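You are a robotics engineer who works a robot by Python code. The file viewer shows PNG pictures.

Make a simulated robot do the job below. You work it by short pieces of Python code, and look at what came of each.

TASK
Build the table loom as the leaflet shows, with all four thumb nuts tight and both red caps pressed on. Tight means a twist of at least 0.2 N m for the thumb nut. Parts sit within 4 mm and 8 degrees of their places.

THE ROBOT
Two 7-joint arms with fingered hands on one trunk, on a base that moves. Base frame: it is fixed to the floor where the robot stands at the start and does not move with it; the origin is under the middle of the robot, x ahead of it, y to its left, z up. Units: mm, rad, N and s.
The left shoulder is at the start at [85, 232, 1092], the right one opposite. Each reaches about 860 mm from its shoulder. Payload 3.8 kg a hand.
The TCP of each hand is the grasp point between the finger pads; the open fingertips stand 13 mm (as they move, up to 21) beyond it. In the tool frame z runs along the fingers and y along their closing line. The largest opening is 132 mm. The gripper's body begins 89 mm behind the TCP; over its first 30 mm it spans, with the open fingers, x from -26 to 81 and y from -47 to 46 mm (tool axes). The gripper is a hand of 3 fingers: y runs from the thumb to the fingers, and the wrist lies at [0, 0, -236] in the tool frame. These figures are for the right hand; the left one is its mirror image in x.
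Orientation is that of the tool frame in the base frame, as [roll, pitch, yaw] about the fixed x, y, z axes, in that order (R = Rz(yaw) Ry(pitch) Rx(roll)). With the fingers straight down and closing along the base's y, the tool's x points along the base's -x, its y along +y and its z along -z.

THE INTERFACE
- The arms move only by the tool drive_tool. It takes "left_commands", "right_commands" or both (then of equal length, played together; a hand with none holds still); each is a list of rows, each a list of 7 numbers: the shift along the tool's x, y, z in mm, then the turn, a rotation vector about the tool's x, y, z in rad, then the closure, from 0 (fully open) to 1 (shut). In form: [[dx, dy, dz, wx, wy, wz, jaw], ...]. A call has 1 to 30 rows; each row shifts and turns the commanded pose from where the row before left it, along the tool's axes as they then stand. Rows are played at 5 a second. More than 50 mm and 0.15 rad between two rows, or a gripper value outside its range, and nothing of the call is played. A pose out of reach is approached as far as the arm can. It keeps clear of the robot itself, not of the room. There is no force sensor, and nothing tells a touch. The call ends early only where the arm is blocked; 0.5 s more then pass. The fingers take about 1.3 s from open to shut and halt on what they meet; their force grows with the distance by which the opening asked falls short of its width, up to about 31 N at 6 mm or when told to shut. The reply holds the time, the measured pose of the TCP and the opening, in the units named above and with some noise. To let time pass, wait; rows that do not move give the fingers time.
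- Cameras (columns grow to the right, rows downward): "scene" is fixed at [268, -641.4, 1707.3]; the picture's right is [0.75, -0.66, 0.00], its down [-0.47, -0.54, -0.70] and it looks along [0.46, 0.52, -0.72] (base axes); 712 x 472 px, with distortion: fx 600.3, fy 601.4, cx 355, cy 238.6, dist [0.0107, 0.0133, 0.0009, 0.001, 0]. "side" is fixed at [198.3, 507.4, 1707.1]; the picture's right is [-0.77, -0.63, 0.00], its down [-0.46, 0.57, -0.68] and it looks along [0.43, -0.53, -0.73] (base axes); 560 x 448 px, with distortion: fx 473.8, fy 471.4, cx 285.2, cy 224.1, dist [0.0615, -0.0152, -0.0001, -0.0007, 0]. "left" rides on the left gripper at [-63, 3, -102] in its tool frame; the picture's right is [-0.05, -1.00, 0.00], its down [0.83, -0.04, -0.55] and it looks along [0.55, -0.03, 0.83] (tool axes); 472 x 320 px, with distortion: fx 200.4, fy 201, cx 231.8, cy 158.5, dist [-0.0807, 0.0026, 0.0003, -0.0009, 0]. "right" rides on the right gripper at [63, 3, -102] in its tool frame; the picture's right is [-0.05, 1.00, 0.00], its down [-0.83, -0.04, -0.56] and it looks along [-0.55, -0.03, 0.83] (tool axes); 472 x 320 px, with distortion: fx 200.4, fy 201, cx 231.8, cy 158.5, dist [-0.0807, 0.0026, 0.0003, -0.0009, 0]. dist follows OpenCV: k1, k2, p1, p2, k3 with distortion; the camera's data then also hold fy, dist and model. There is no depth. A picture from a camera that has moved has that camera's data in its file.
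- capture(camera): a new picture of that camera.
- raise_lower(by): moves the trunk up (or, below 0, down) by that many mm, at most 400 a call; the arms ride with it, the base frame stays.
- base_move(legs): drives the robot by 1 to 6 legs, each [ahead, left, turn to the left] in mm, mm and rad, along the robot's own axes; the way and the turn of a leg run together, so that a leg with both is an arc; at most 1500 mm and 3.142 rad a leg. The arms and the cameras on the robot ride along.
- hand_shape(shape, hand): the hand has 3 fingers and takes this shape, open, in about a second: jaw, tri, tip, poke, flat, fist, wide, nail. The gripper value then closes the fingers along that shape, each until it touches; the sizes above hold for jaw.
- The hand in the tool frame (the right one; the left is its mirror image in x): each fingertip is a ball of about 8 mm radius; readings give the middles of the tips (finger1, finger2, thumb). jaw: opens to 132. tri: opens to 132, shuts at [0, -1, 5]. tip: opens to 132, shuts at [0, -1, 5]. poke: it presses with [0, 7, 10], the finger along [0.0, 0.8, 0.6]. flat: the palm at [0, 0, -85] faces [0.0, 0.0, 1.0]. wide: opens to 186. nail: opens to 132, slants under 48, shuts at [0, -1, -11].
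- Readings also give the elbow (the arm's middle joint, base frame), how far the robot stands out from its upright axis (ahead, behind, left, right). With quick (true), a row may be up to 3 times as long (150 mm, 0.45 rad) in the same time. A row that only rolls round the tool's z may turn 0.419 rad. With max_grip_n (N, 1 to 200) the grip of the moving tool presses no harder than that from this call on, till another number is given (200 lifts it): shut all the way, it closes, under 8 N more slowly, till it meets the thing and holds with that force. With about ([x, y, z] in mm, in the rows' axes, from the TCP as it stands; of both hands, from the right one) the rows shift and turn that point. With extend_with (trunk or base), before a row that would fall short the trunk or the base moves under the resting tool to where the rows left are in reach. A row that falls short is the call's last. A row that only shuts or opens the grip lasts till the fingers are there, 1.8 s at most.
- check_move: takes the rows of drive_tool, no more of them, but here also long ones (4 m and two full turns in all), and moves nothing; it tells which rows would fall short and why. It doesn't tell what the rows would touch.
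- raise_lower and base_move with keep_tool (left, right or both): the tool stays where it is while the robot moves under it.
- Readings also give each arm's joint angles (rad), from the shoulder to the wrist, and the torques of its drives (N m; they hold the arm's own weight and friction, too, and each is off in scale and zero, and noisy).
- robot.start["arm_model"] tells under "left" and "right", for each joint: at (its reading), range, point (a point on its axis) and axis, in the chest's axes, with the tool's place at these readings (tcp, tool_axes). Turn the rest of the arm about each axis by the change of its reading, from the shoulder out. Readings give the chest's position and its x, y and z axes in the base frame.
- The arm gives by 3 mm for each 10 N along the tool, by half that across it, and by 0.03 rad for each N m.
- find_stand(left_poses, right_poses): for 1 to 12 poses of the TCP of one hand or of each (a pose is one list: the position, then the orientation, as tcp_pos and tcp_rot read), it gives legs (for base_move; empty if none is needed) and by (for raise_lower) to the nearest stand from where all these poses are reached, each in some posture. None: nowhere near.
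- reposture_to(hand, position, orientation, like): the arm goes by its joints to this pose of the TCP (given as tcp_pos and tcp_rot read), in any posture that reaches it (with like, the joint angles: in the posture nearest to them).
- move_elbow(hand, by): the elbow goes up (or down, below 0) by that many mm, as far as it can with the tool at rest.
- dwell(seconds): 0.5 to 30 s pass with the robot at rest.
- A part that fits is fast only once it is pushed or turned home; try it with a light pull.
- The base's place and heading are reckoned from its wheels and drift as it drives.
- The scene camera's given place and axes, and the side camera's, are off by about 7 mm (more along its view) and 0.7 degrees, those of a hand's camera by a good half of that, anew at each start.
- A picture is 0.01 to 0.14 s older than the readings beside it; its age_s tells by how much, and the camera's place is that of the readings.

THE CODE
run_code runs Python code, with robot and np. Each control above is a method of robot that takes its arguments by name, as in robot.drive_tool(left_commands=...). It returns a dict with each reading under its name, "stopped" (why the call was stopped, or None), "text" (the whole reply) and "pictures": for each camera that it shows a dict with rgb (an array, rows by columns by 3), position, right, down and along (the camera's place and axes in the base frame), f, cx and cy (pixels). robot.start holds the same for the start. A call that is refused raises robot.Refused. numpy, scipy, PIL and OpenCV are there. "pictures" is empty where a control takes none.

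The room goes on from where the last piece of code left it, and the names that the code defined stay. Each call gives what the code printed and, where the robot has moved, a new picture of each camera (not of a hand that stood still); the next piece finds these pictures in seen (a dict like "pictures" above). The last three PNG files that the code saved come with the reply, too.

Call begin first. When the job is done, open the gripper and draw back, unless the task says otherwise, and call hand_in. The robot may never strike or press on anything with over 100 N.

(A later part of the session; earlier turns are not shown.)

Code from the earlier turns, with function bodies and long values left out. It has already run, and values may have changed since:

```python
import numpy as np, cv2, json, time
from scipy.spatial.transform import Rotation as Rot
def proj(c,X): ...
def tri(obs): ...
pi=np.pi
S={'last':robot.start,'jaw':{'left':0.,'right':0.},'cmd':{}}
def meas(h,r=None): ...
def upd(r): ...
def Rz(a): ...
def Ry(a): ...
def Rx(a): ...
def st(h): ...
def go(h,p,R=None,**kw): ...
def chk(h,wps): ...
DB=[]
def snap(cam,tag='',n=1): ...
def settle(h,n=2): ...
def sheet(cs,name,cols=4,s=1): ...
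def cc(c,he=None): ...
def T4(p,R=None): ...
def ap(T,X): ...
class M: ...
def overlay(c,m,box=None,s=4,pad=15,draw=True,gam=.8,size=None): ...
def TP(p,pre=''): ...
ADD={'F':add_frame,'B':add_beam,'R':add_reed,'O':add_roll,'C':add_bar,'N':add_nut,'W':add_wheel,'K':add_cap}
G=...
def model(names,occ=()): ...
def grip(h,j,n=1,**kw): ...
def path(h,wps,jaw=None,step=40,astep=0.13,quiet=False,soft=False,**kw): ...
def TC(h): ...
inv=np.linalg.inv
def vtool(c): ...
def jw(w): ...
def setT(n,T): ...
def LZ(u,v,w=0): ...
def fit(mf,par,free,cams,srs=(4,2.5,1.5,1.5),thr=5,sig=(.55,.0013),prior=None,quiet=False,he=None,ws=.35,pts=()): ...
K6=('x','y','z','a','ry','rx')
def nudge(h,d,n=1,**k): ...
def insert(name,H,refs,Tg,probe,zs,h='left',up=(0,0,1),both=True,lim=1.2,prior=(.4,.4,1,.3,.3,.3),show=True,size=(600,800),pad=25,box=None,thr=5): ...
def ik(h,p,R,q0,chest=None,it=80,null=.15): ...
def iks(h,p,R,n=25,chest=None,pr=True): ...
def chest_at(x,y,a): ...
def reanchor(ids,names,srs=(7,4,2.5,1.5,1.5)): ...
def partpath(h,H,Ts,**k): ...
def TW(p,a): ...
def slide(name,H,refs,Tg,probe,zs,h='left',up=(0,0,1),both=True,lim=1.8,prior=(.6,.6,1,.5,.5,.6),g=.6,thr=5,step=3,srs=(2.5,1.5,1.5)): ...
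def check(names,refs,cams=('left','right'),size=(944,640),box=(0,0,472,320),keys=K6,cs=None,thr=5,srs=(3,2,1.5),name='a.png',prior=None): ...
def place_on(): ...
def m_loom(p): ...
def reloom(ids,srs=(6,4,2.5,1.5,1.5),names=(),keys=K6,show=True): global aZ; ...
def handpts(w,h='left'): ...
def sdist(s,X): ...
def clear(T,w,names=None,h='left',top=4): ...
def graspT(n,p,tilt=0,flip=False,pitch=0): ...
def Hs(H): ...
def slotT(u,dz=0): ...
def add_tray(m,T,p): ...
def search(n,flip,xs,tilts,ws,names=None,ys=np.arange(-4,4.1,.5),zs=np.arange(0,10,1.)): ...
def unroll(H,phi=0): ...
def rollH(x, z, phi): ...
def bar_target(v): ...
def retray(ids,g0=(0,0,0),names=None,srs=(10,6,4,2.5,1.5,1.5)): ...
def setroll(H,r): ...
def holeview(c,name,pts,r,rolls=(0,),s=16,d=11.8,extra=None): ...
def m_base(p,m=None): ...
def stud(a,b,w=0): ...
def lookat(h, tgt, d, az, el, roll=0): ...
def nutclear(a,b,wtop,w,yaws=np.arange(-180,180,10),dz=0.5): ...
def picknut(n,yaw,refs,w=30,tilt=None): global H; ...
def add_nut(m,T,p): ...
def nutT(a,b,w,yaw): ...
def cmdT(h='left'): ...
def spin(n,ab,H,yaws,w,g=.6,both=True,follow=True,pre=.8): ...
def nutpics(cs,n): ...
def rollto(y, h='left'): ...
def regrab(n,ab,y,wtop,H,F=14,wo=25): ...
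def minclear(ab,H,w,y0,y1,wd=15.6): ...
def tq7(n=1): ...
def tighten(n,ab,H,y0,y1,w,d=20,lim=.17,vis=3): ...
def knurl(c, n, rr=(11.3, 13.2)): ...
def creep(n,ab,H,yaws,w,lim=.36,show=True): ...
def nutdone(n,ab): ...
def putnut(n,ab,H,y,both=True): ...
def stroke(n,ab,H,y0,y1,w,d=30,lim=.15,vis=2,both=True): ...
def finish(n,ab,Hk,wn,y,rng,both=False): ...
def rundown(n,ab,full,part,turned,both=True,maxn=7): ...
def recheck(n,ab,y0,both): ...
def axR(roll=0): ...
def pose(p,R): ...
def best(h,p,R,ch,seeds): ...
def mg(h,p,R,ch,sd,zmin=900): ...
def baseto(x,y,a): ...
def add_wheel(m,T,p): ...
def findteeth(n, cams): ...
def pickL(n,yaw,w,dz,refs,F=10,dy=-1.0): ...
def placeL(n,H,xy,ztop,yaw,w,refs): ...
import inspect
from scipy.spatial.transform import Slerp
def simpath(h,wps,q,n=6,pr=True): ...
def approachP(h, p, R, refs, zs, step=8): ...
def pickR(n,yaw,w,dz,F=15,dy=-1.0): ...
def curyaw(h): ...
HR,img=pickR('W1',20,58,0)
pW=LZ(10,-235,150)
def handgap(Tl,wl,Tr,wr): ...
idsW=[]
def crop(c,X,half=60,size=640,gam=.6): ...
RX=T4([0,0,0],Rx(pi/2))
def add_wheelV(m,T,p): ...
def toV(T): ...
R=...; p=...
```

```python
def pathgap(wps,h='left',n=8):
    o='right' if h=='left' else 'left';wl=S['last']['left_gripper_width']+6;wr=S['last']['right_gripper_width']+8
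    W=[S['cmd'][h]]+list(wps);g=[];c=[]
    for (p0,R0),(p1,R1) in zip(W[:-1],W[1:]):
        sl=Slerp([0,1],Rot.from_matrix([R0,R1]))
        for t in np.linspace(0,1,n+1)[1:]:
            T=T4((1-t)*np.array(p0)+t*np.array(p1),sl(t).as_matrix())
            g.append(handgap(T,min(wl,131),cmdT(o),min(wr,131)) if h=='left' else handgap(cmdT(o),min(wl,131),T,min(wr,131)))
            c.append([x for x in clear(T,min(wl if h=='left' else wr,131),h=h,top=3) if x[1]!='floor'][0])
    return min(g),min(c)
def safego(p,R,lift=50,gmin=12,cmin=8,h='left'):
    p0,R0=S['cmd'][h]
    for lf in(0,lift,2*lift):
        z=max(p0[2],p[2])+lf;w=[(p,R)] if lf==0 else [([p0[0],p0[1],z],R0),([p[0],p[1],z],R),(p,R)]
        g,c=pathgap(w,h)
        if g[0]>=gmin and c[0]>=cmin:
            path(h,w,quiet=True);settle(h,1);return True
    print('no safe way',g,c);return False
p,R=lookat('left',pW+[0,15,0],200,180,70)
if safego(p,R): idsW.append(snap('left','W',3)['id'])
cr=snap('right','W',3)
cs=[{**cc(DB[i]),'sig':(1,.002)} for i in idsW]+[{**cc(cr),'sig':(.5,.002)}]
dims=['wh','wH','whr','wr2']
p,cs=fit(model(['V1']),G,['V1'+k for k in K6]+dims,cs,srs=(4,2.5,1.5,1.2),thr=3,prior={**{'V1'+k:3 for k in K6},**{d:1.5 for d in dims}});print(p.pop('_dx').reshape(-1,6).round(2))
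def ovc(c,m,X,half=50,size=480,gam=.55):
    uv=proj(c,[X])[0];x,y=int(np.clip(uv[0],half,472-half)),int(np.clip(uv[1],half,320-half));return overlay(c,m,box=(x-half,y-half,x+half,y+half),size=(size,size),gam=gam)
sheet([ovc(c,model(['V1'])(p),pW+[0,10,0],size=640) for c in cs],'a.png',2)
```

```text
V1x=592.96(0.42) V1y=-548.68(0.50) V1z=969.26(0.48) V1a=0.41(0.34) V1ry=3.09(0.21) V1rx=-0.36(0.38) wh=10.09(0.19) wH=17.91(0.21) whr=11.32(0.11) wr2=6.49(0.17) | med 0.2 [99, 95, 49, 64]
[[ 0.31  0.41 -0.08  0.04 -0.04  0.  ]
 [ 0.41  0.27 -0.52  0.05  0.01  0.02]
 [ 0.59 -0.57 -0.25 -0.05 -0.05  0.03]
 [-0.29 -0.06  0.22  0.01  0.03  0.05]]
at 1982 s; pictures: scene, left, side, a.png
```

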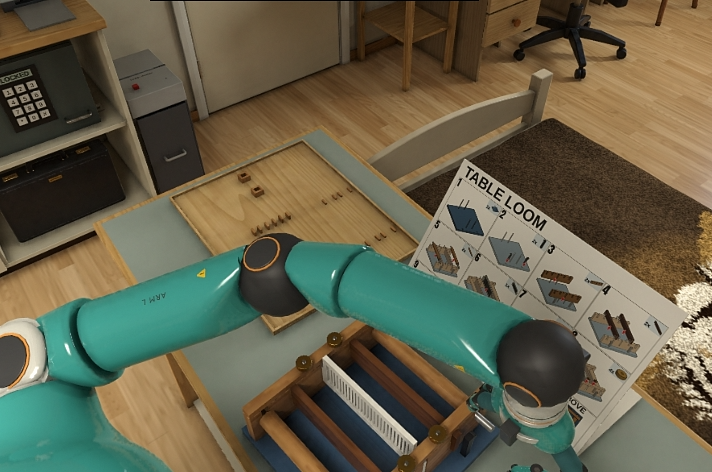

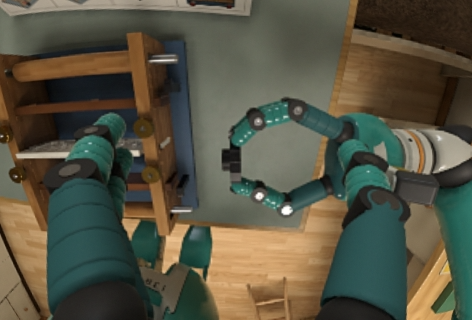

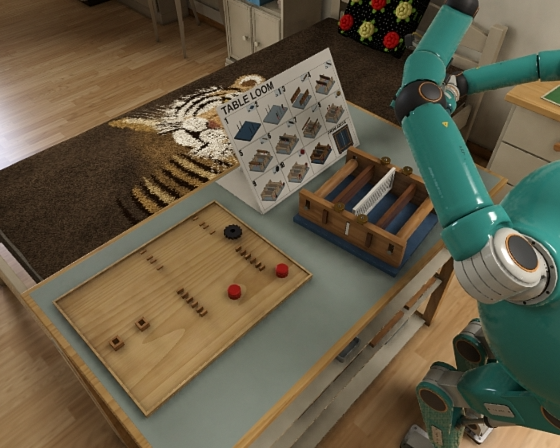

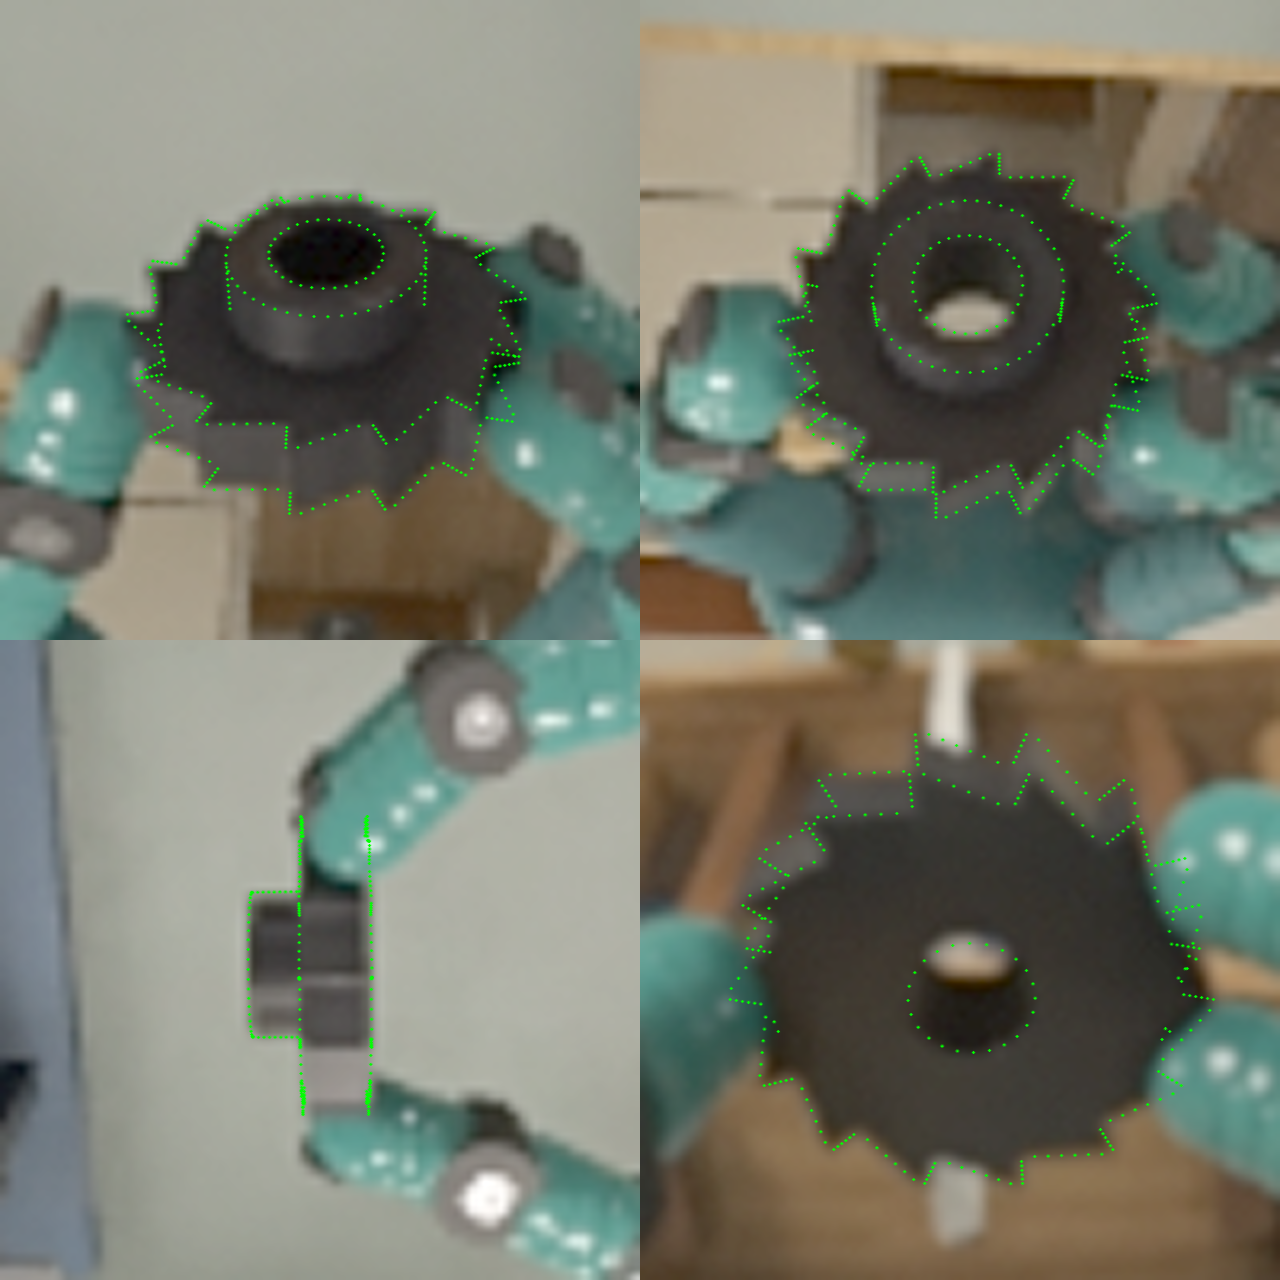

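```python
G.update(p);G.update(wh=10.,wH=18.,wr=6.4,wr2=6.45)
HV=inv(vtool(cs[-1]))@TP(G,'V1');print(HV.round(3));print((inv(T4(*meas('right')))@TP(G,'V1')).round(3),S['last']['right_fingertips'])
for u in(118,-119.5):
    Tr=T4(LZ(u,-172,45.6),axR());print('u',u)
    for az,el,d in[(a,e,d) for a in(0,180) for e in(30,45,60,80) for d in(170,200)]+[(-90,70,190),(-90,80,190),(-45,50,180),(-135,50,180)]:
        p_,R_=lookat('left',LZ(u,-152,46),d,az,el);o=[ik('left',p_,R_,np.r_[S['last']['left_joint angles'][:6],q7],it=40) for q7 in(0,2.5,-2.5)];o=max(o,key=lambda x:x[2]*x[1])
        g=handgap(T4(p_,R_),131,Tr,46);cl=clear(T4(p_,R_),131,top=1)
        if o[1] and g[0]>8 and cl[0][0]>5: print(az,el,d,p_.round(),round(o[2],2),round(o[0][6],2),g,cl)
```

```text
[[-0.05 -0.    1.   -0.68]
 [ 1.    0.01  0.05  1.18]
 [-0.01  1.    0.    2.73]
 [ 0.    0.    0.    1.  ]]
[[-0.05 -0.    1.   -0.23]
 [ 1.    0.01  0.05  0.61]
 [-0.01  1.    0.    3.01]
 [ 0.    0.    0.    1.  ]] [[11.9, 26.4, 4.9], [-12.3, 26.8, 4.2], [0.5, -27.7, 3.9]]
u 118
0 60 170 [ 670. -466.  905.] 0.32 2.69 (17.6, 'finger', 'thumb') [(16.2, 'C2', 'thumb')]
0 60 200 [ 655. -466.  931.] 0.27 2.73 (33.4, 'finger', 'cam') [(27.6, 'C2', 'thumb')]
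180 60 170 [ 728. -469.  905.] 0.45 -0.59 (11.5, 'thumb', 'finger') [(13.3, 'C2', 'finger')]
180 60 200 [ 743. -469.  931.] 0.39 -0.74 (30.7, 'thumb', 'finger') [(26.4, 'C2', 'finger')]
180 80 170 [ 712. -469.  913.] 0.6 -0.13 (24.0, 'thumb', 'cam') [(13.8, 'C2', 'finger')]
180 80 200 [ 718. -469.  942.] 0.56 -0.18 (27.0, 'thumb', 'cam') [(31.7, 'C2', 'finger')]
-90 70 190 [ 700. -439.  929.] 0.23 0.91 (59.1, 'thumb', 'finger') [(6.5, 'N4', 'finger')]
-45 50 180 [ 670. -437.  907.] 0.55 2.09 (33.8, 'finger', 'thumb') [(20.6, 'C2', 'thumb')]
-135 50 180 [ 730. -439.  907.] 0.41 0.1 (25.2, 'thumb', 'finger') [(14.8, 'O1', 'finger')]
u -119.5
0 30 200 [ 390. -470.  900.] 0.43 -2.25 (18.5, 'finger', 'thumb') [(37.1, 'C2', 'thumb')]
0 45 200 [ 402. -470.  918.] 0.49 -2.49 (30.6, 'finger', 'thumb') [(30.5, 'C2', 'thumb')]
0 60 170 [ 433. -470.  905.] 0.25 -2.75 (17.6, 'finger', 'thumb') [(15.3, 'C2', 'thumb')]
0 60 200 [ 418. -470.  931.] 0.29 -2.72 (33.4, 'finger', 'cam') [(29.0, 'C2', 'thumb')]
0 80 170 [ 448. -470.  913.] 0.18 2.82 (19.4, 'finger', 'cam') [(16.0, 'C2', 'thumb')]
0 80 200 [ 443. -470.  942.] 0.17 2.83 (22.0, 'finger', 'cam') [(34.5, 'C2', 'thumb')]
180 45 200 [ 521. -473.  918.] 0.5 -0.03 (18.2, 'thumb', 'finger') [(10.8, 'N3', 'finger')]
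180 60 170 [ 490. -473.  905.] 0.55 0.28 (11.5, 'thumb', 'finger') [(5.2, 'B1', 'finger')]
180 60 200 [ 505. -473.  931.] 0.52 0.22 (30.7, 'thumb', 'finger') [(22.0, 'N3', 'finger')]
180 80 170 [ 475. -473.  913.] 0.48 0.6 (24.0, 'thumb', 'cam') [(12.8, 'C2', 'finger')]
180 80 200 [ 480. -473.  942.] 0.46 0.55 (27.0, 'thumb', 'cam') [(30.8, 'C2', 'finger')]
-90 80 190 [ 463. -455.  933.] 0.3 1.7 (54.9, 'thumb', 'finger') [(13.1, 'N3', 'thumb')]
-45 50 180 [ 433. -441.  907.] 0.13 2.87 (33.8, 'finger', 'thumb') [(18.1, 'B1', 'thumb')]
-135 50 180 [ 492. -443.  907.] 0.65 0.97 (25.2, 'thumb', 'finger') [(14.8, 'O2', 'finger')]
at 1982 s; pictures: none, as the robot has not moved
```

```python
p0,R0=S['cmd']['left'];go('left',p0+[0,60,30],R0,quiet=True)
def axT(o,v,ph=0):
    # frame on the roller's axis at loom coordinate v, y along the axis
    T=TP(G,o);d=-T[:3,0];c=T[:3,3];Z=TP(G,'Z0');t=(v-ap(inv(Z),c)[1])/(Z[:3,1]@d)
    x=np.cross(d,Z[:3,2]);x/=np.linalg.norm(x);return T4(c+t*d,np.c_[x,d,np.cross(x,d)]@Ry(np.radians(ph)))
print(inv(TP(G,'Z0'))@axT('O1',-149))
ph=G['V1ry']-8   # a little roll keeps joint 7 off its end
Tt=axT('O1',-180,ph)@inv(HV);print(Tt[:3,3],np.degrees(Rot.from_matrix(axR().T@Tt[:3,:3]).as_rotvec()))
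print(clear(axT('O1',-150,ph)@inv(HV),46,h='right'))
w=[(Tt[:3,3]+[0,-20,70],Tt[:3,:3]),(Tt[:3,3]+[0,-5,25],Tt[:3,:3])];print(pathgap(w,'right'));chk('right',w+[(Tt[:3,3],Tt[:3,:3])])
path('right',w,step=25);print(S['last']['right_elbow'])
```

```text
[[   1.      0.      0.    117.44]
 [  -0.      1.      0.01 -149.  ]
 [   0.     -0.01    1.     46.51]
 [   0.      0.      0.      1.  ]]
[ 697.59 -498.21  866.27] [ 0.48 -0.33 -7.95]
[(1.1, 'P2', 'thumb'), (5.2, 'floor', ''), (17.9, 'O1', 'finger'), (18.1, 'B2', 'thumb')]
((74.6, 'thumb', 'finger'), (36.9, 'O1', 'finger'))
every row is in reach
right fingertips at the last pose, as now bent (base frame): [[721.0, -492.0, 882.0], [724.0, -493.0, 858.0], [669.0, -495.0, 863.0]]
right pos [ 698.7 -503.1  890.6] err [ 1.11  0.11 -0.67] [-0.03  0.17  0.19] w 37.3 q [ 1.57  1.05 -1.44  1.04  0.15  1.38  2.58] t 1984.5
[433.5, -773.3, 1014.4]
at 1984 s; pictures: scene, right, left, side
```

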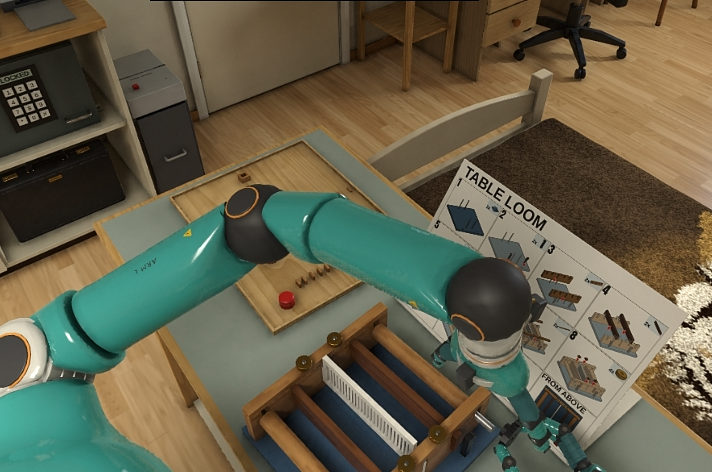

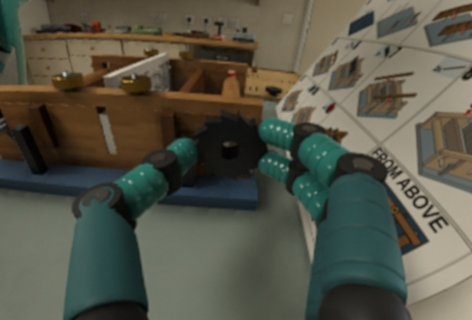

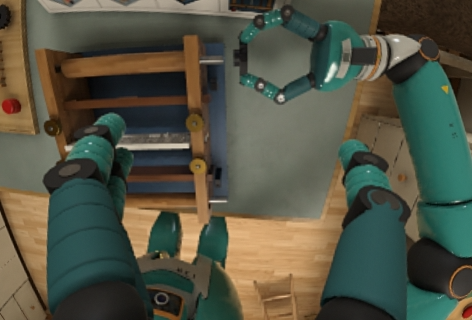

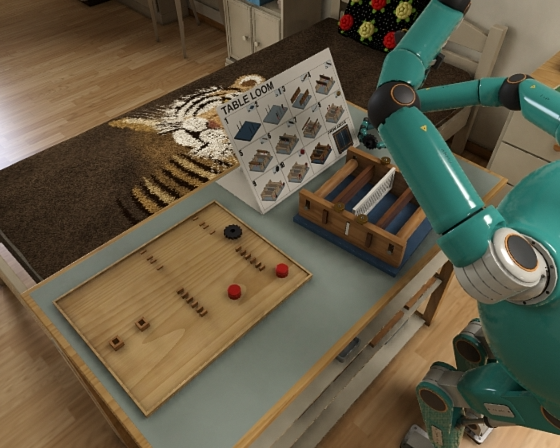

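```python
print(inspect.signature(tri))
cS,cD=snap('scene'),snap('side')
try:
    for a,b in(((686,310),(328,48)),((465,158),(216,110)),((566,463),(360,147)),((394,295),(264,212))):
        print(tri([cS,cD],[a,b]))
except Exception as e: print(e)
go('right',Tt[:3,3],Tt[:3,:3],step=8)
```

```text
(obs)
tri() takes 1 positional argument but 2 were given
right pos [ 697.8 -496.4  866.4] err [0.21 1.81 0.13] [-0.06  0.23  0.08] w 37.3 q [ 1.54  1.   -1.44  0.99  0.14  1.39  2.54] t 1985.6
at 1986 s; pictures: scene, right, side
```

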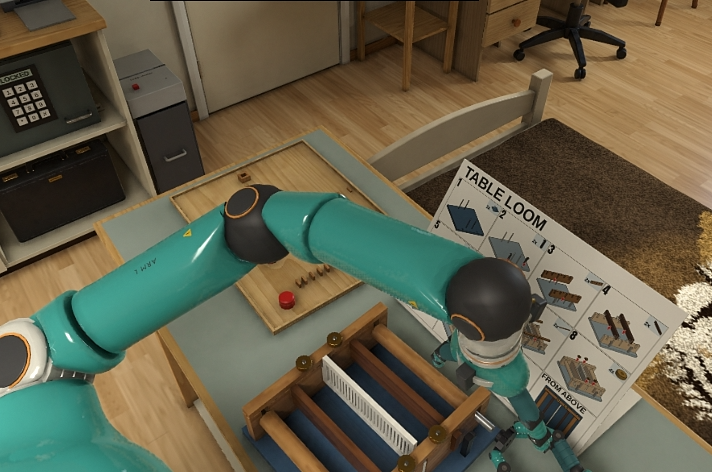

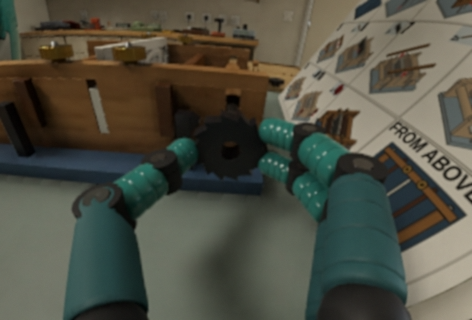

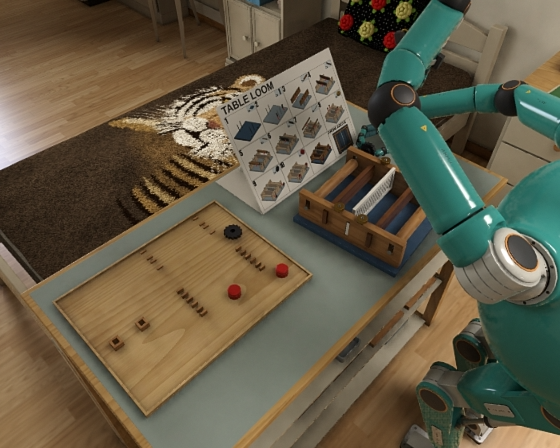

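```python
LF=[]
for a,b in(((686,310),(328,48)),((465,158),(216,110)),((566,463),(360,147)),((394,295),(264,212))):
    o=tri([(cS,a),(cD,b)]);print(o);LF.append(o[0] if isinstance(o,tuple) else o)
LF=np.array(LF);lc=LF.mean(0);ln=np.linalg.svd(LF-lc)[2][2];ln*=-np.sign(ln[0]);print(lc,ln)
def leafgap(T,w,h='left'):
    P_,nm=handpts(w,h);X=ap(T,P_[:,:3]);return round(float(((X-lc)@ln-P_[:,3]).min()),1)
print('right',leafgap(cmdT('right'),58,'right'))
for az,el,d in((180,60,175),(180,50,190),(0,60,175),(0,50,200)):
    p_,R_=lookat('left',LZ(118,-154,46),d,az,el);print(az,el,d,p_,leafgap(T4(p_,R_),131),handgap(T4(p_,R_),131,axT('O1',-150,ph)@inv(HV),58),handgap(T4(p_,R_),131,cmdT('right'),46),clear(T4(p_,R_),131,top=1),ik('left',p_,R_,np.r_[S['last']['left_joint angles'][:6],0 if az else 2.5])[1:3])
```

```text
(array([ 917.69, -561.39, 1065.28]), [[-1.6, 2.2], [-0.7, -1.1]])
(array([ 949.77, -148.19, 1059.23]), [[-0.7, 1.2], [-0.6, -0.8]])
(array([ 771.08, -554.14,  795.47]), [[-2.6, 3.4], [-1.5, -1.5]])
(array([ 802.88, -143.58,  803.39]), [[-0.0, 0.0], [-0.0, -0.0]])
[ 860.36 -351.83  930.84] [-0.87  0.07  0.49]
right 25.5
180 60 175 [ 730.5  -470.87  909.71] 76.2 (2.9, 'thumb', 'finger') (7.1, 'thumb', 'finger') [(11.5, 'C2', 'finger')] (True, np.float64(0.46451319239176847))
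180 50 190 [ 747.42 -470.87  915.05] 47.3 (7.2, 'thumb', 'finger') (6.5, 'thumb', 'finger') [(17.9, 'C2', 'finger')] (np.False_, np.float64(0.04013158977832154))
0 60 175 [ 667.51 -468.04  909.71] 126.9 (3.6, 'finger', 'cam') (28.0, 'finger', 'thumb') [(14.7, 'C2', 'thumb')] (True, np.float64(0.35082154728220294))
0 50 200 [ 644.15 -468.04  922.71] 153.6 (20.8, 'finger', 'cam') (40.2, 'finger', 'thumb') [(20.7, 'B2', 'thumb')] (True, np.float64(0.1379652324577103))
at 1986 s; pictures: none, as the robot has not moved
```

```python
def findview(u,side,Trs,wr=56,v=-152,q7s=(0,2.3,-2.3),top=4,gmin=13,els=(35,40,45,50,55,60,70)):
    out=[];tg=LZ(u,v,46)
    for el in els:
        for daz in(0,15,30,45):
            for off in(0,20,40):
                for d in(160,175,190,210,230):
                    az=-daz if side<0 else -180+daz
                    p_,R_=lookat('left',LZ(u,v+off,46),d,az,el);T=T4(p_,R_);pc=(T@TC('left'))[:3,3];e=ap(inv(TP(G,'Z0')),pc)-[u,v,46]
                    if e[1]>0 and 46+e[2]*(-122-v)/e[1]<90 and e[1]>-122-v: continue
                    if min(handgap(T,131,Tr,wr)[0] for Tr in Trs)<gmin or leafgap(T,131)<25: continue
                    if clear(T,131,names=['C2','N3','N4','B1','B2','F1','R1','O1','O2','Z0'],top=1)[0][0]<10: continue
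                    ang=np.degrees(np.arctan2(e[2],abs(e[0])));out.append((np.linalg.norm(e)/np.cos(np.radians(ang))**.7,az,el,off,d,round(ang),p_,R_));break
    out.sort(key=lambda o:o[0]);res=[]
    for o in out:
        k=max([ik('left',o[6],o[7],np.r_[2.3,.4,-1.4,1.2,-1.3,1.5,q7],it=40) for q7 in q7s],key=lambda x:x[2]*x[1])
        if k[1] and k[2]>.2:
            print(round(o[0]),o[1:6],o[6].round(),k[0].round(2),round(k[2],2));res.append((o[6],o[7]))
            if len(res)>=top: break
    return res
Trs=[axT('O1',v,ph)@inv(HV) for v in(-180,-150)]
VA=findview(118,1,Trs);VB=findview(118,-1,Trs)
```

```text
285 (-150, 50, 20, 190, 54) [ 741. -424.  915.] [ 2.27  0.28 -1.64  0.53 -1.07  1.6  -0.28] 0.41
299 (-150, 55, 0, 190, 59) [ 738. -447.  919.] [ 2.3   0.22 -1.65  0.52 -1.13  1.58 -0.23] 0.43
302 (-135, 50, 0, 190, 59) [ 734. -434.  915.] [ 2.28  0.32 -1.65  0.64 -1.06  1.54  0.04] 0.47
309 (-180, 60, 0, 190, 60) [ 738. -469.  923.] [ 2.31  0.18 -1.61  0.53 -1.22  1.54 -0.69] 0.46
226 (-15, 45, 0, 175, 46) [ 659. -455.  900.] [ 2.38  0.49 -1.68  1.39 -1.34  1.26  2.73] 0.28
233 (-15, 45, 20, 175, 46) [ 658. -435.  900.] [ 2.38  0.56 -1.69  1.47 -1.35  1.25  2.74] 0.26
240 (-30, 40, 0, 190, 44) [ 651. -438.  906.] [ 2.33  0.63 -1.61  1.61 -1.48  1.21  2.59] 0.41
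242 (-15, 45, 40, 175, 46) [ 658. -415.  900.] [ 2.37  0.62 -1.69  1.54 -1.37  1.25  2.75] 0.25
at 1986 s; pictures: none, as the robot has not moved
```

```python
def add_axle(m,T,p): m.cyl(T,(0,0,0),(0,29,0),p['or'],n=14,ends=(1,0),nc=14)
ADD['A']=add_axle
setT('A1',axT('O1',-148.8));setT('A2',axT('O2',-148.8))
for n in('A1','A2'): G[n+'rx']=0.
REFA=['Z0','F1','F2','B1','B2','R1','C1','C2']
def rel(n,a,L):
    E=inv(TP(G,a))@TP(G,n);return ap(E,[0,L,0]),np.degrees([np.arctan2(E[0,1],E[1,1]),np.arctan2(E[2,1],E[1,1])])
def axfit(n,a,ids,H,L,akeys=('x','y','z'),pa=1.,pn=(1.5,1.5,1.5,1,3,1),srs=(3,2,1.5,1.2),show=True,others=(),thr=4,half=45):
    cs=[{**cc(DB[i]),'sig':(1,.002)} for i in ids];occ=['N3','N4','P1','P2']+list(others)
    _,cs=fit(model(REFA,occ),G,[],cs,srs=(4,2.5,1.5),quiet=True)
    for c in cs:c['sig']=(.4,.001)
    cr=[c for c in cs if c['cam']=='right']
    if H is not None: setT(n,vtool(cr[-1])@H)
    pr={**{n+k:v for k,v in zip(K6,pn)},**{a+k:pa for k in akeys}}
    p,cs=fit(model(REFA+[n,a],occ),G,list(pr),cs,srs=srs,prior=pr,thr=thr,quiet=True);p.pop('_dx');G.update(p)
    e,ang=rel(n,a,L);cr=[c for c in cs if c['cam']=='right']
    H2=inv(vtool(cr[-1]))@TP(G,n) if cr else None
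    print('mouth vs axle end',e.round(2),'tilt',ang.round(2),'| axle',ap(inv(TP(G,'Z0')),TP(G,a)[:3,3]).round(2),'| face v',ap(inv(TP(G,'Z0')),TP(G,n)[:3,3])[1].round(2),'| in hand',None if H2 is None else H2[:3,3].round(2))
    if show: sheet([ovc(c,model([n,a],REFA+occ)(G),TP(G,a)[:3,3]-[0,8,0],half=half,size=640) for c in cs],'a.png',3)
    return cs,H2
safego(*VA[0]);iA=snap('left','A',4)['id']
safego(*VB[0]);iB=snap('left','B',4)['id'];iR=snap('right','R',4)['id'];st('left');st('right')
cs,H2=axfit('V1','A1',[iA,iB,iR],HV,18)
```

```text
left pos [ 659.7 -459.7  902.2] err [ 0.93 -4.48  2.17] [0.01 0.18 0.32] w 131.1 q [ 2.19  0.47 -1.42  1.38 -1.56  1.44  2.75] t 1993.0
right pos [ 697.6 -496.4  866.5] err [0.01 1.81 0.23] [-0.04  0.    0.25] w 37.3 q [ 1.52  0.98 -1.44  0.95  0.14  1.41  2.53] t 1993.0
mouth vs axle end [ -0.6  -11.59   1.96] tilt [ 0.05 -0.65] | axle [ 117.12 -149.29   45.91] | face v -178.87 | in hand [-0.11  1.36  1.81]
at 1993 s; pictures: scene, left, side, a.png
```

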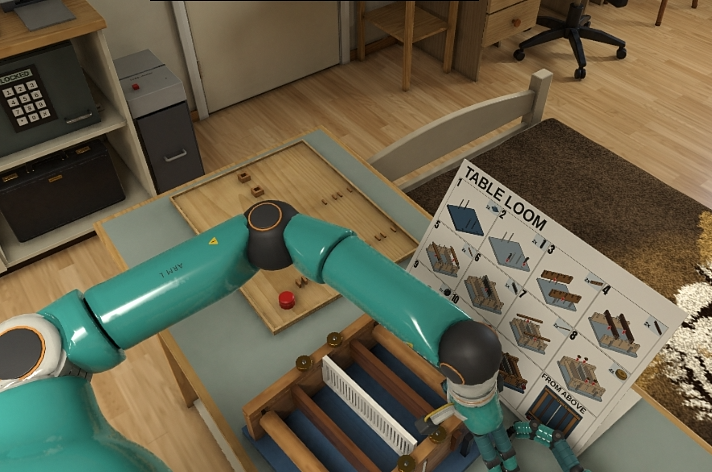

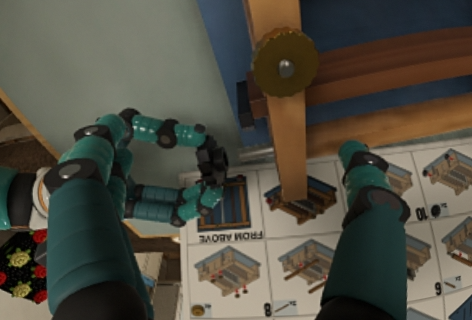

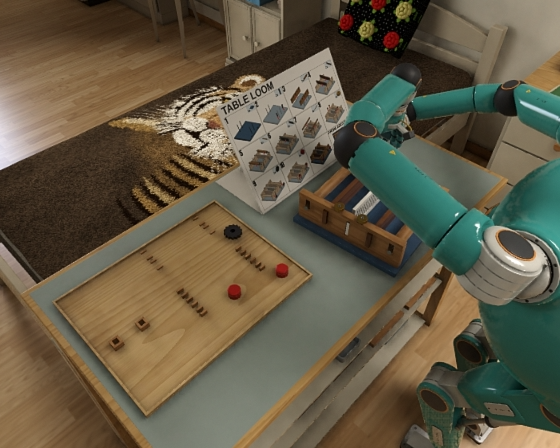

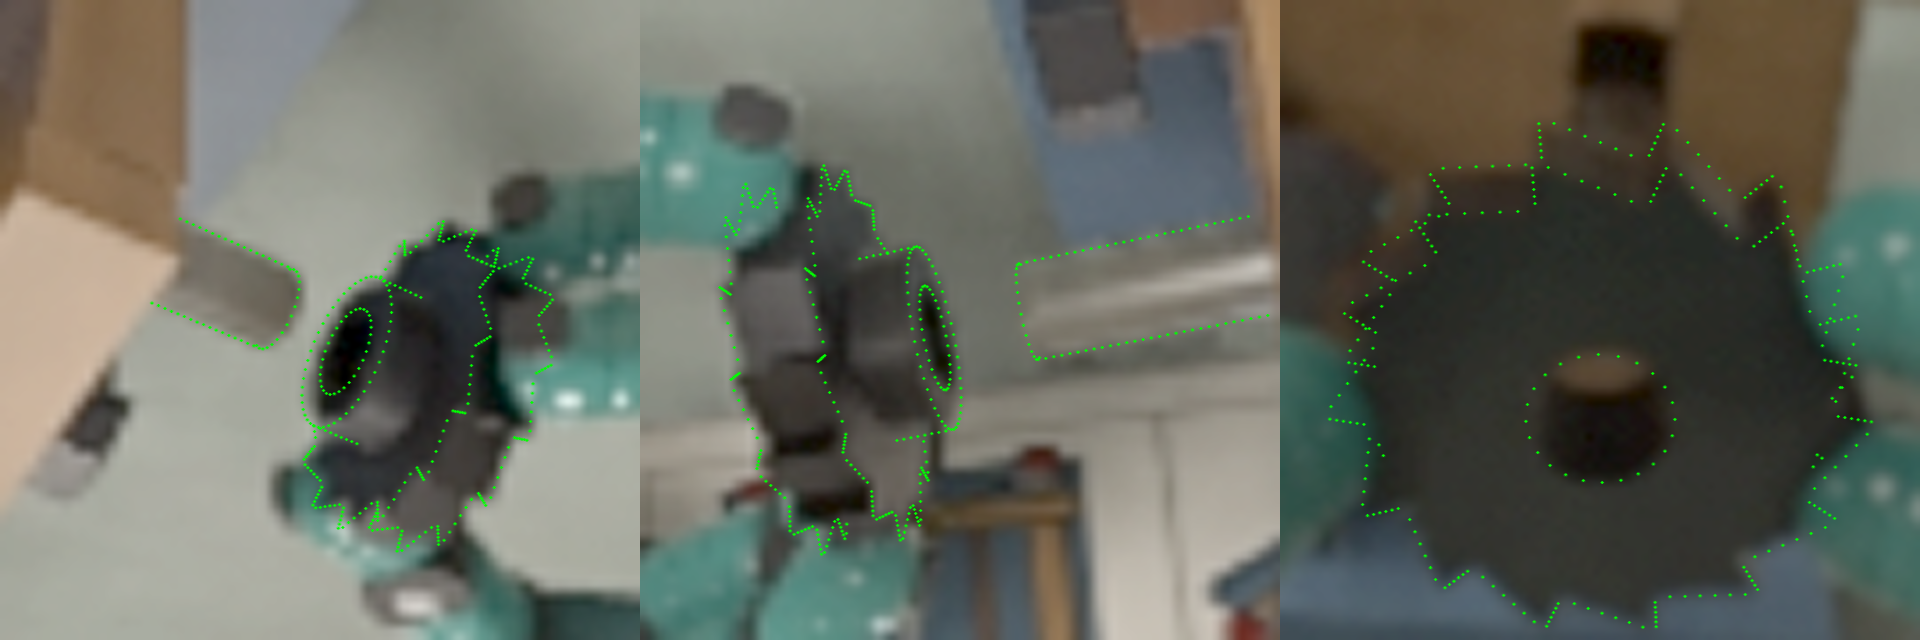

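```python
HV=H2
def tq(h='right'): return np.array(S['last'][h+'_joint torques'])
def servo(n,a,H,L,gaps,g=1.,others=(),pa=.15,show=True,lim=None):
    for gp in gaps:
        e,ang=rel(n,a,L);d=np.array([-g*e[0],gp-e[1],-g*e[2]]);k=int(np.ceil(abs(d[1])/3))
        nudge('right',TP(G,a)[:3,:3]@d,max(k,1));settle('right',2)
        ids=[snap('left','B',3)['id'],snap('right','R',3)['id']];print(gp,'tq',tq()[:4],end=' ')
        cs,H2=axfit(n,a,ids,H,L,pa=pa,pn=(1,1,1,.4,1,.4),show=show and gp==gaps[-1],others=others,srs=(2.5,1.5,1.2))
        if lim and gp-rel(n,a,L)[0][1]>lim: print('held up');break
    return cs,H2
cs,H2=servo('V1','A1',HV,18,[-8,-5,-2.2])
```

```text
-8 tq [16.68  6.18  4.58 -0.72] mouth vs axle end [-0.31 -7.96  0.09] tilt [-0.06 -0.68] | axle [ 117.13 -149.28   45.91] | face v -175.24 | in hand [0.   1.25 1.67]
-5 tq [16.75  5.93  4.73 -0.76] mouth vs axle end [-0.37 -4.99  0.94] tilt [-0.16 -0.65] | axle [ 117.12 -149.3    45.92] | face v -172.28 | in hand [0.04 1.32 1.65]
-2.2 tq [17.17  6.32  4.94 -0.75] mouth vs axle end [-0.1  -1.55  0.16] tilt [-0.07 -0.46] | axle [ 117.12 -149.34   45.92] | face v -168.89 | in hand [-0.14  1.37  1.85]
at 1996 s; pictures: scene, right, side, a.png
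```

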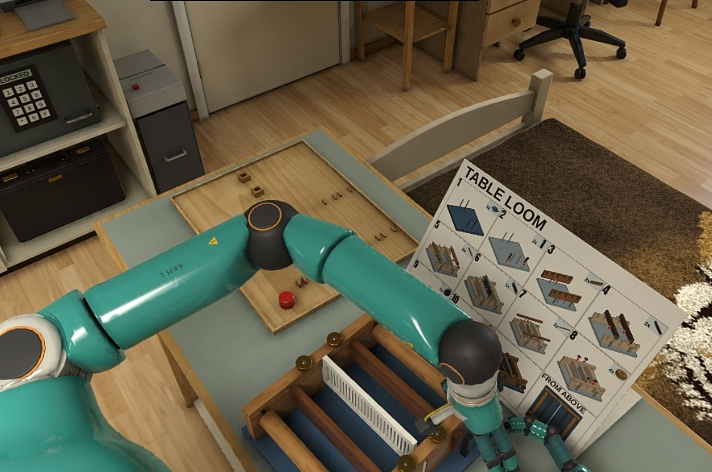

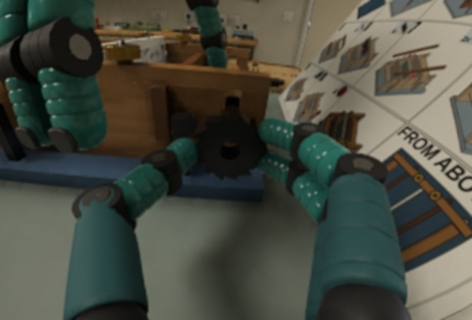

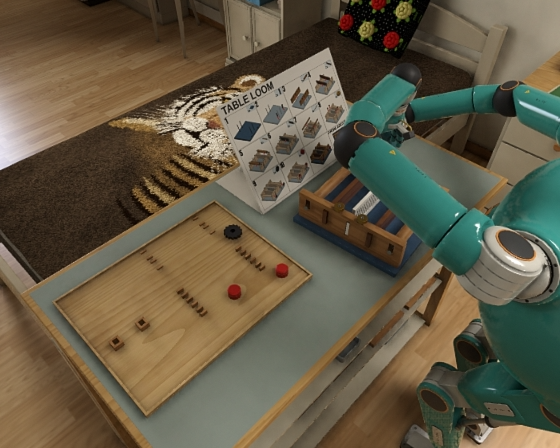

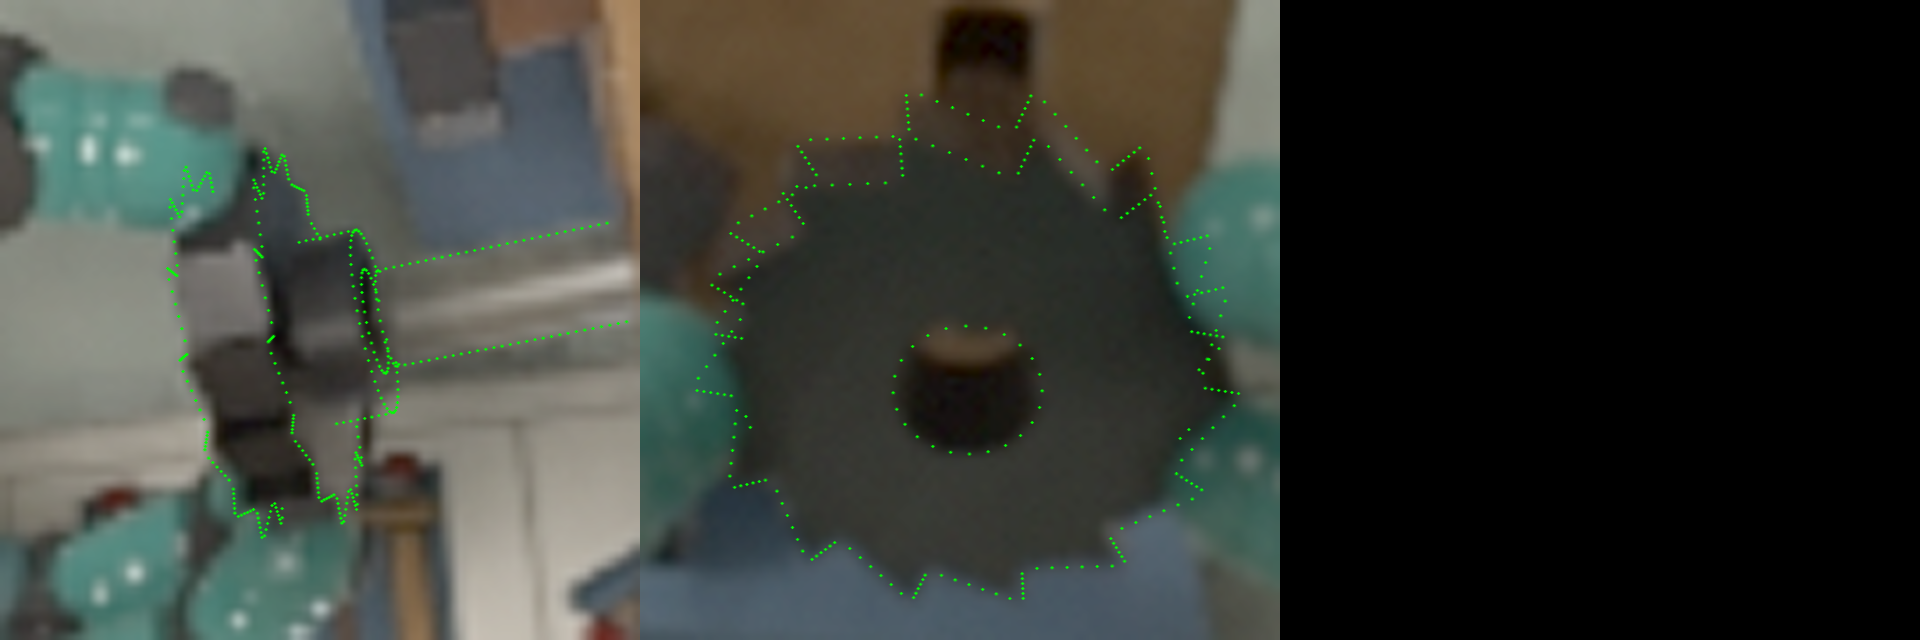

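```python
cs,H2=servo('V1','A1',HV,18,[1.5,4.5,7.5],g=.7,lim=1.2)
```

```text
1.5 tq [16.65  5.61  4.79 -0.47] mouth vs axle end [0.47 0.88 0.  ] tilt [ 0.09 -0.53] | axle [ 117.12 -149.34   45.92] | face v -166.46 | in hand [0.14 1.59 1.25]
4.5 tq [16.65  5.65  4.71 -0.43] mouth vs axle end [0.39 4.26 0.13] tilt [ 0.02 -0.54] | axle [ 117.12 -149.34   45.93] | face v -163.08 | in hand [0.07 1.7  1.18]
7.5 tq [15.78  5.16  4.04 -0.31] mouth vs axle end [ 0.78  6.5  -0.77] tilt [-0.15 -0.16] | axle [ 117.11 -149.34   45.92] | face v -160.85 | in hand [-0.32  1.78  2.35]
at 2000 s; pictures: scene, right, side, a.png
```

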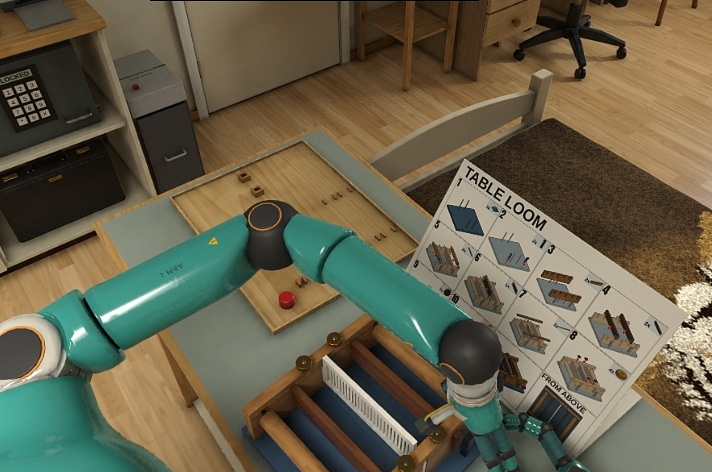

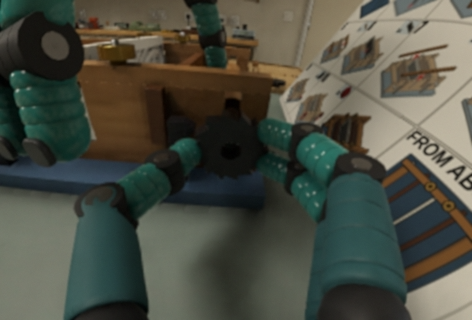

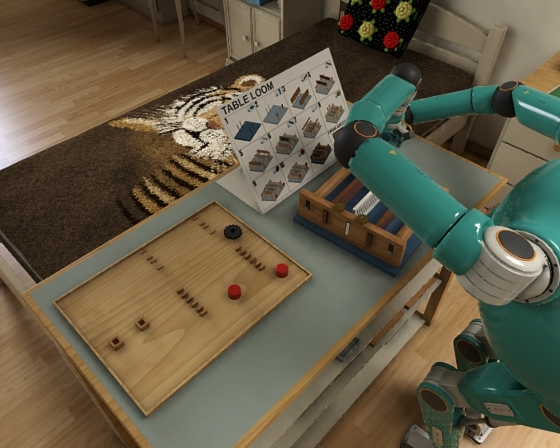

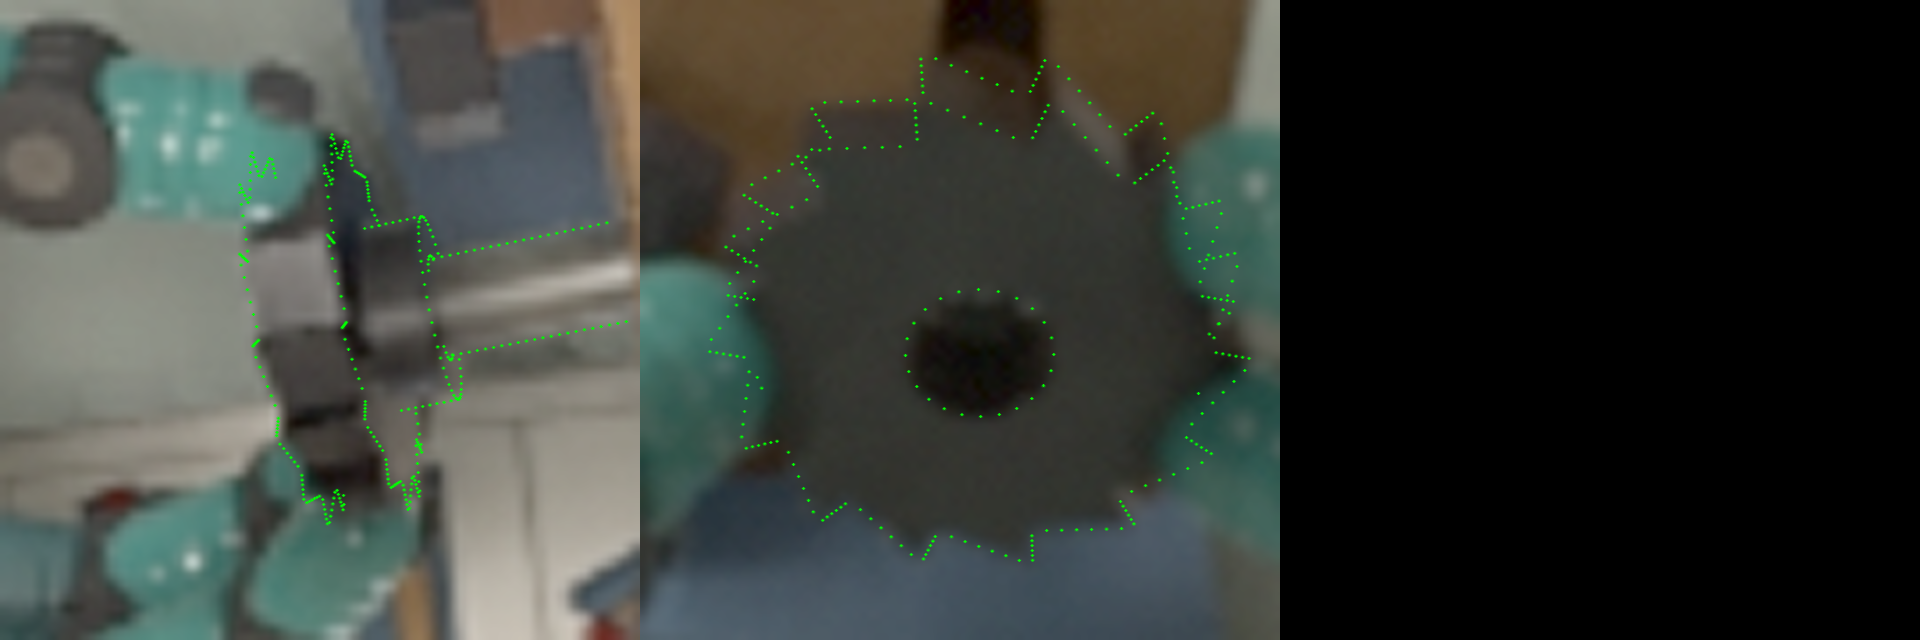

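```python
nudge('right',TP(G,'A1')[:3,:3]@np.array([-.2,3,.4]),1);settle('right',2);print(tq()[:4])
ids=[snap('left','B',3)['id'],snap('right','R',3)['id']];cs,H2=axfit('V1','A1',ids,HV,18,pa=.1,pn=(1,1,1,.4,1,.4),show=False)
cs,H2=servo('V1','A1',HV,18,[13,16.5],g=.3,lim=1.2,pa=.1)
print(clear(vtool(cs[-1]),46,h='right'))
```

```text
[15.94  4.59  3.99 -0.09]
mouth vs axle end [ 0.1   9.93 -0.47] tilt [-0.06 -0.36] | axle [ 117.11 -149.34   45.92] | face v -157.41 | in hand [-0.14  1.81  1.94]
13 tq [16.79  5.62  5.19 -0.52] mouth vs axle end [-0.36 13.08  0.21] tilt [-0.02 -0.56] | axle [ 117.1  -149.34   45.91] | face v -154.26 | in hand [-0.34  1.83  2.02]
16.5 tq [16.62  6.01  5.24 -0.28] mouth vs axle end [ 1.37 16.2   0.05] tilt [-0.13 -0.83] | axle [ 117.11 -149.34   45.92] | face v -151.14 | in hand [-0.41  2.46  2.05]
[(1.7, 'P2', 'thumb'), (4.9, 'floor', ''), (17.9, 'O1', 'finger'), (18.4, 'B2', 'thumb')]
at 2004 s; pictures: scene, right, side, a.png
```

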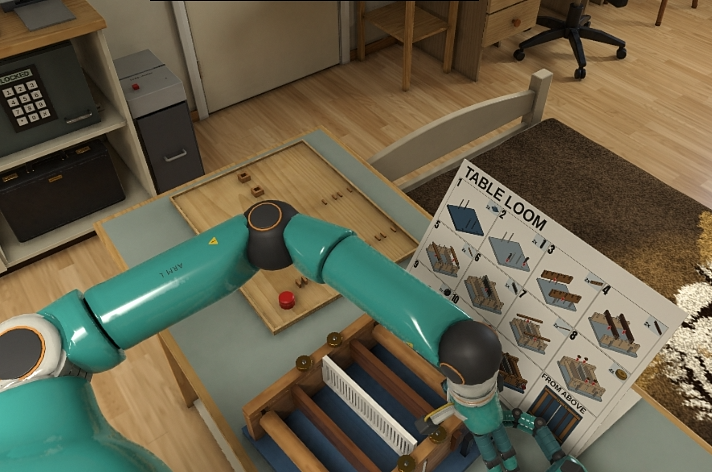

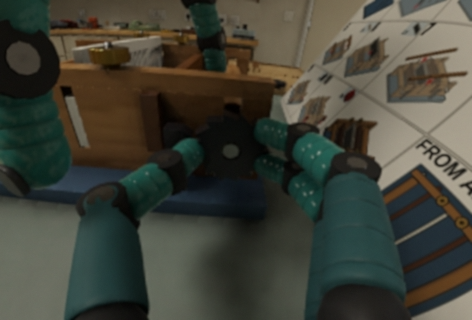

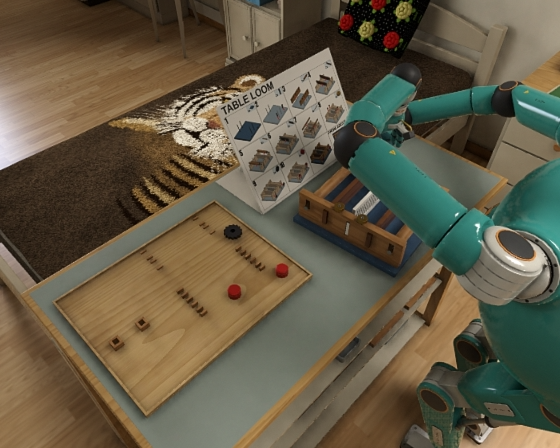

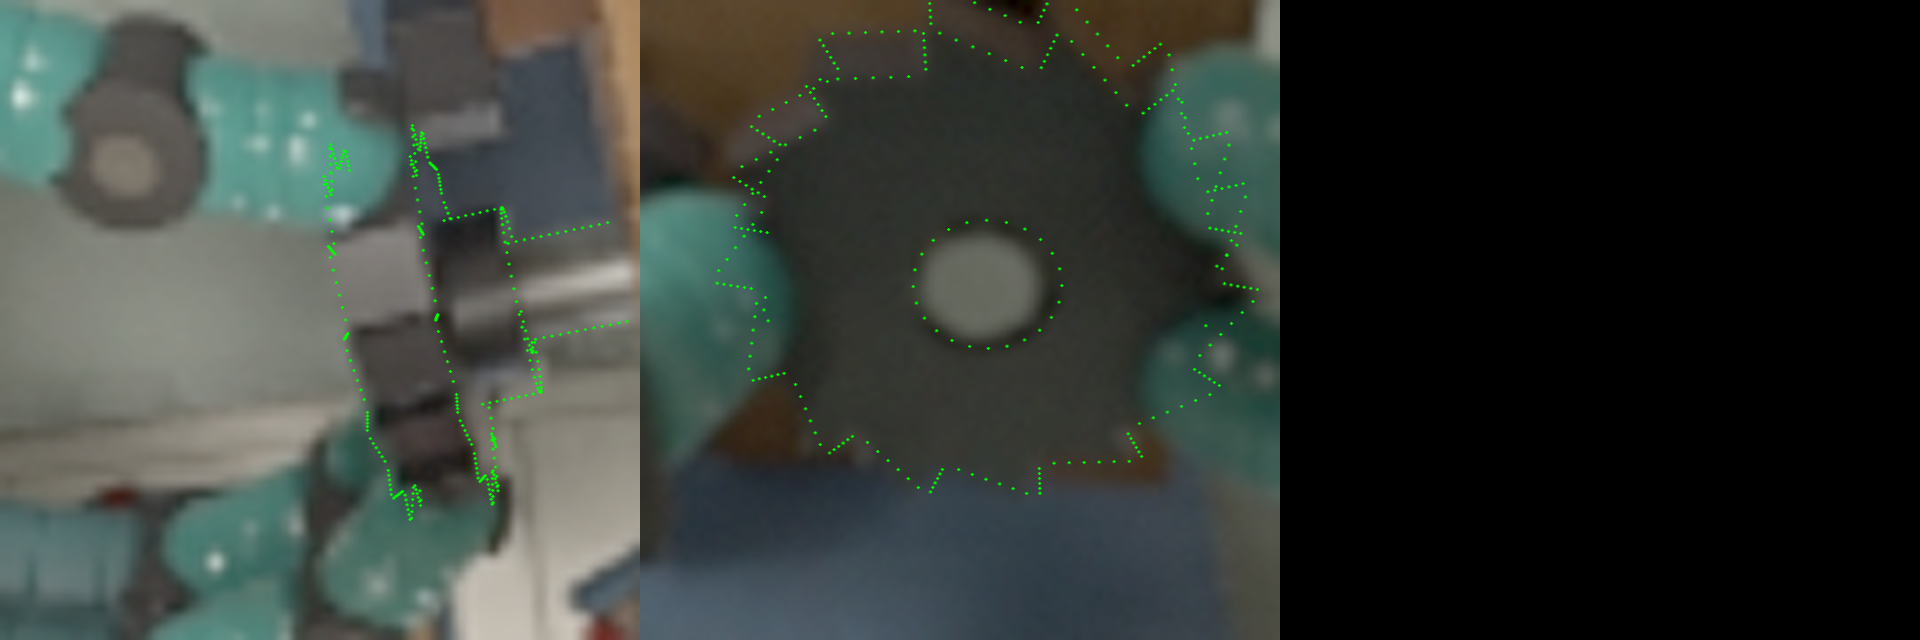

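```python
grip('right',jw(54),1,max_grip_n=6);settle('right',1);print(S['last']['right_fingertips'])
RA=TP(G,'A1')[:3,:3]
nudge('right',RA@np.array([0,-18,0]),3);settle('right',1)
ids=[snap('left','B',3)['id'],snap('right','R',3)['id']]
cs,H2=axfit('V1','A1',ids,None,18,pa=.1,pn=(1,2,1,1,5,1))
```

```text
[[11.9, 35.3, 5.5], [-11.9, 34.4, 5.4], [0.1, -35.5, 3.8]]
mouth vs axle end [ 1.07 16.31 -1.06] tilt [ 0.04 -1.56] | axle [ 117.11 -149.34   45.92] | face v -151.02 | in hand [-0.68  2.27 20.84]
at 2007 s; pictures: scene, right, side, a.png
```

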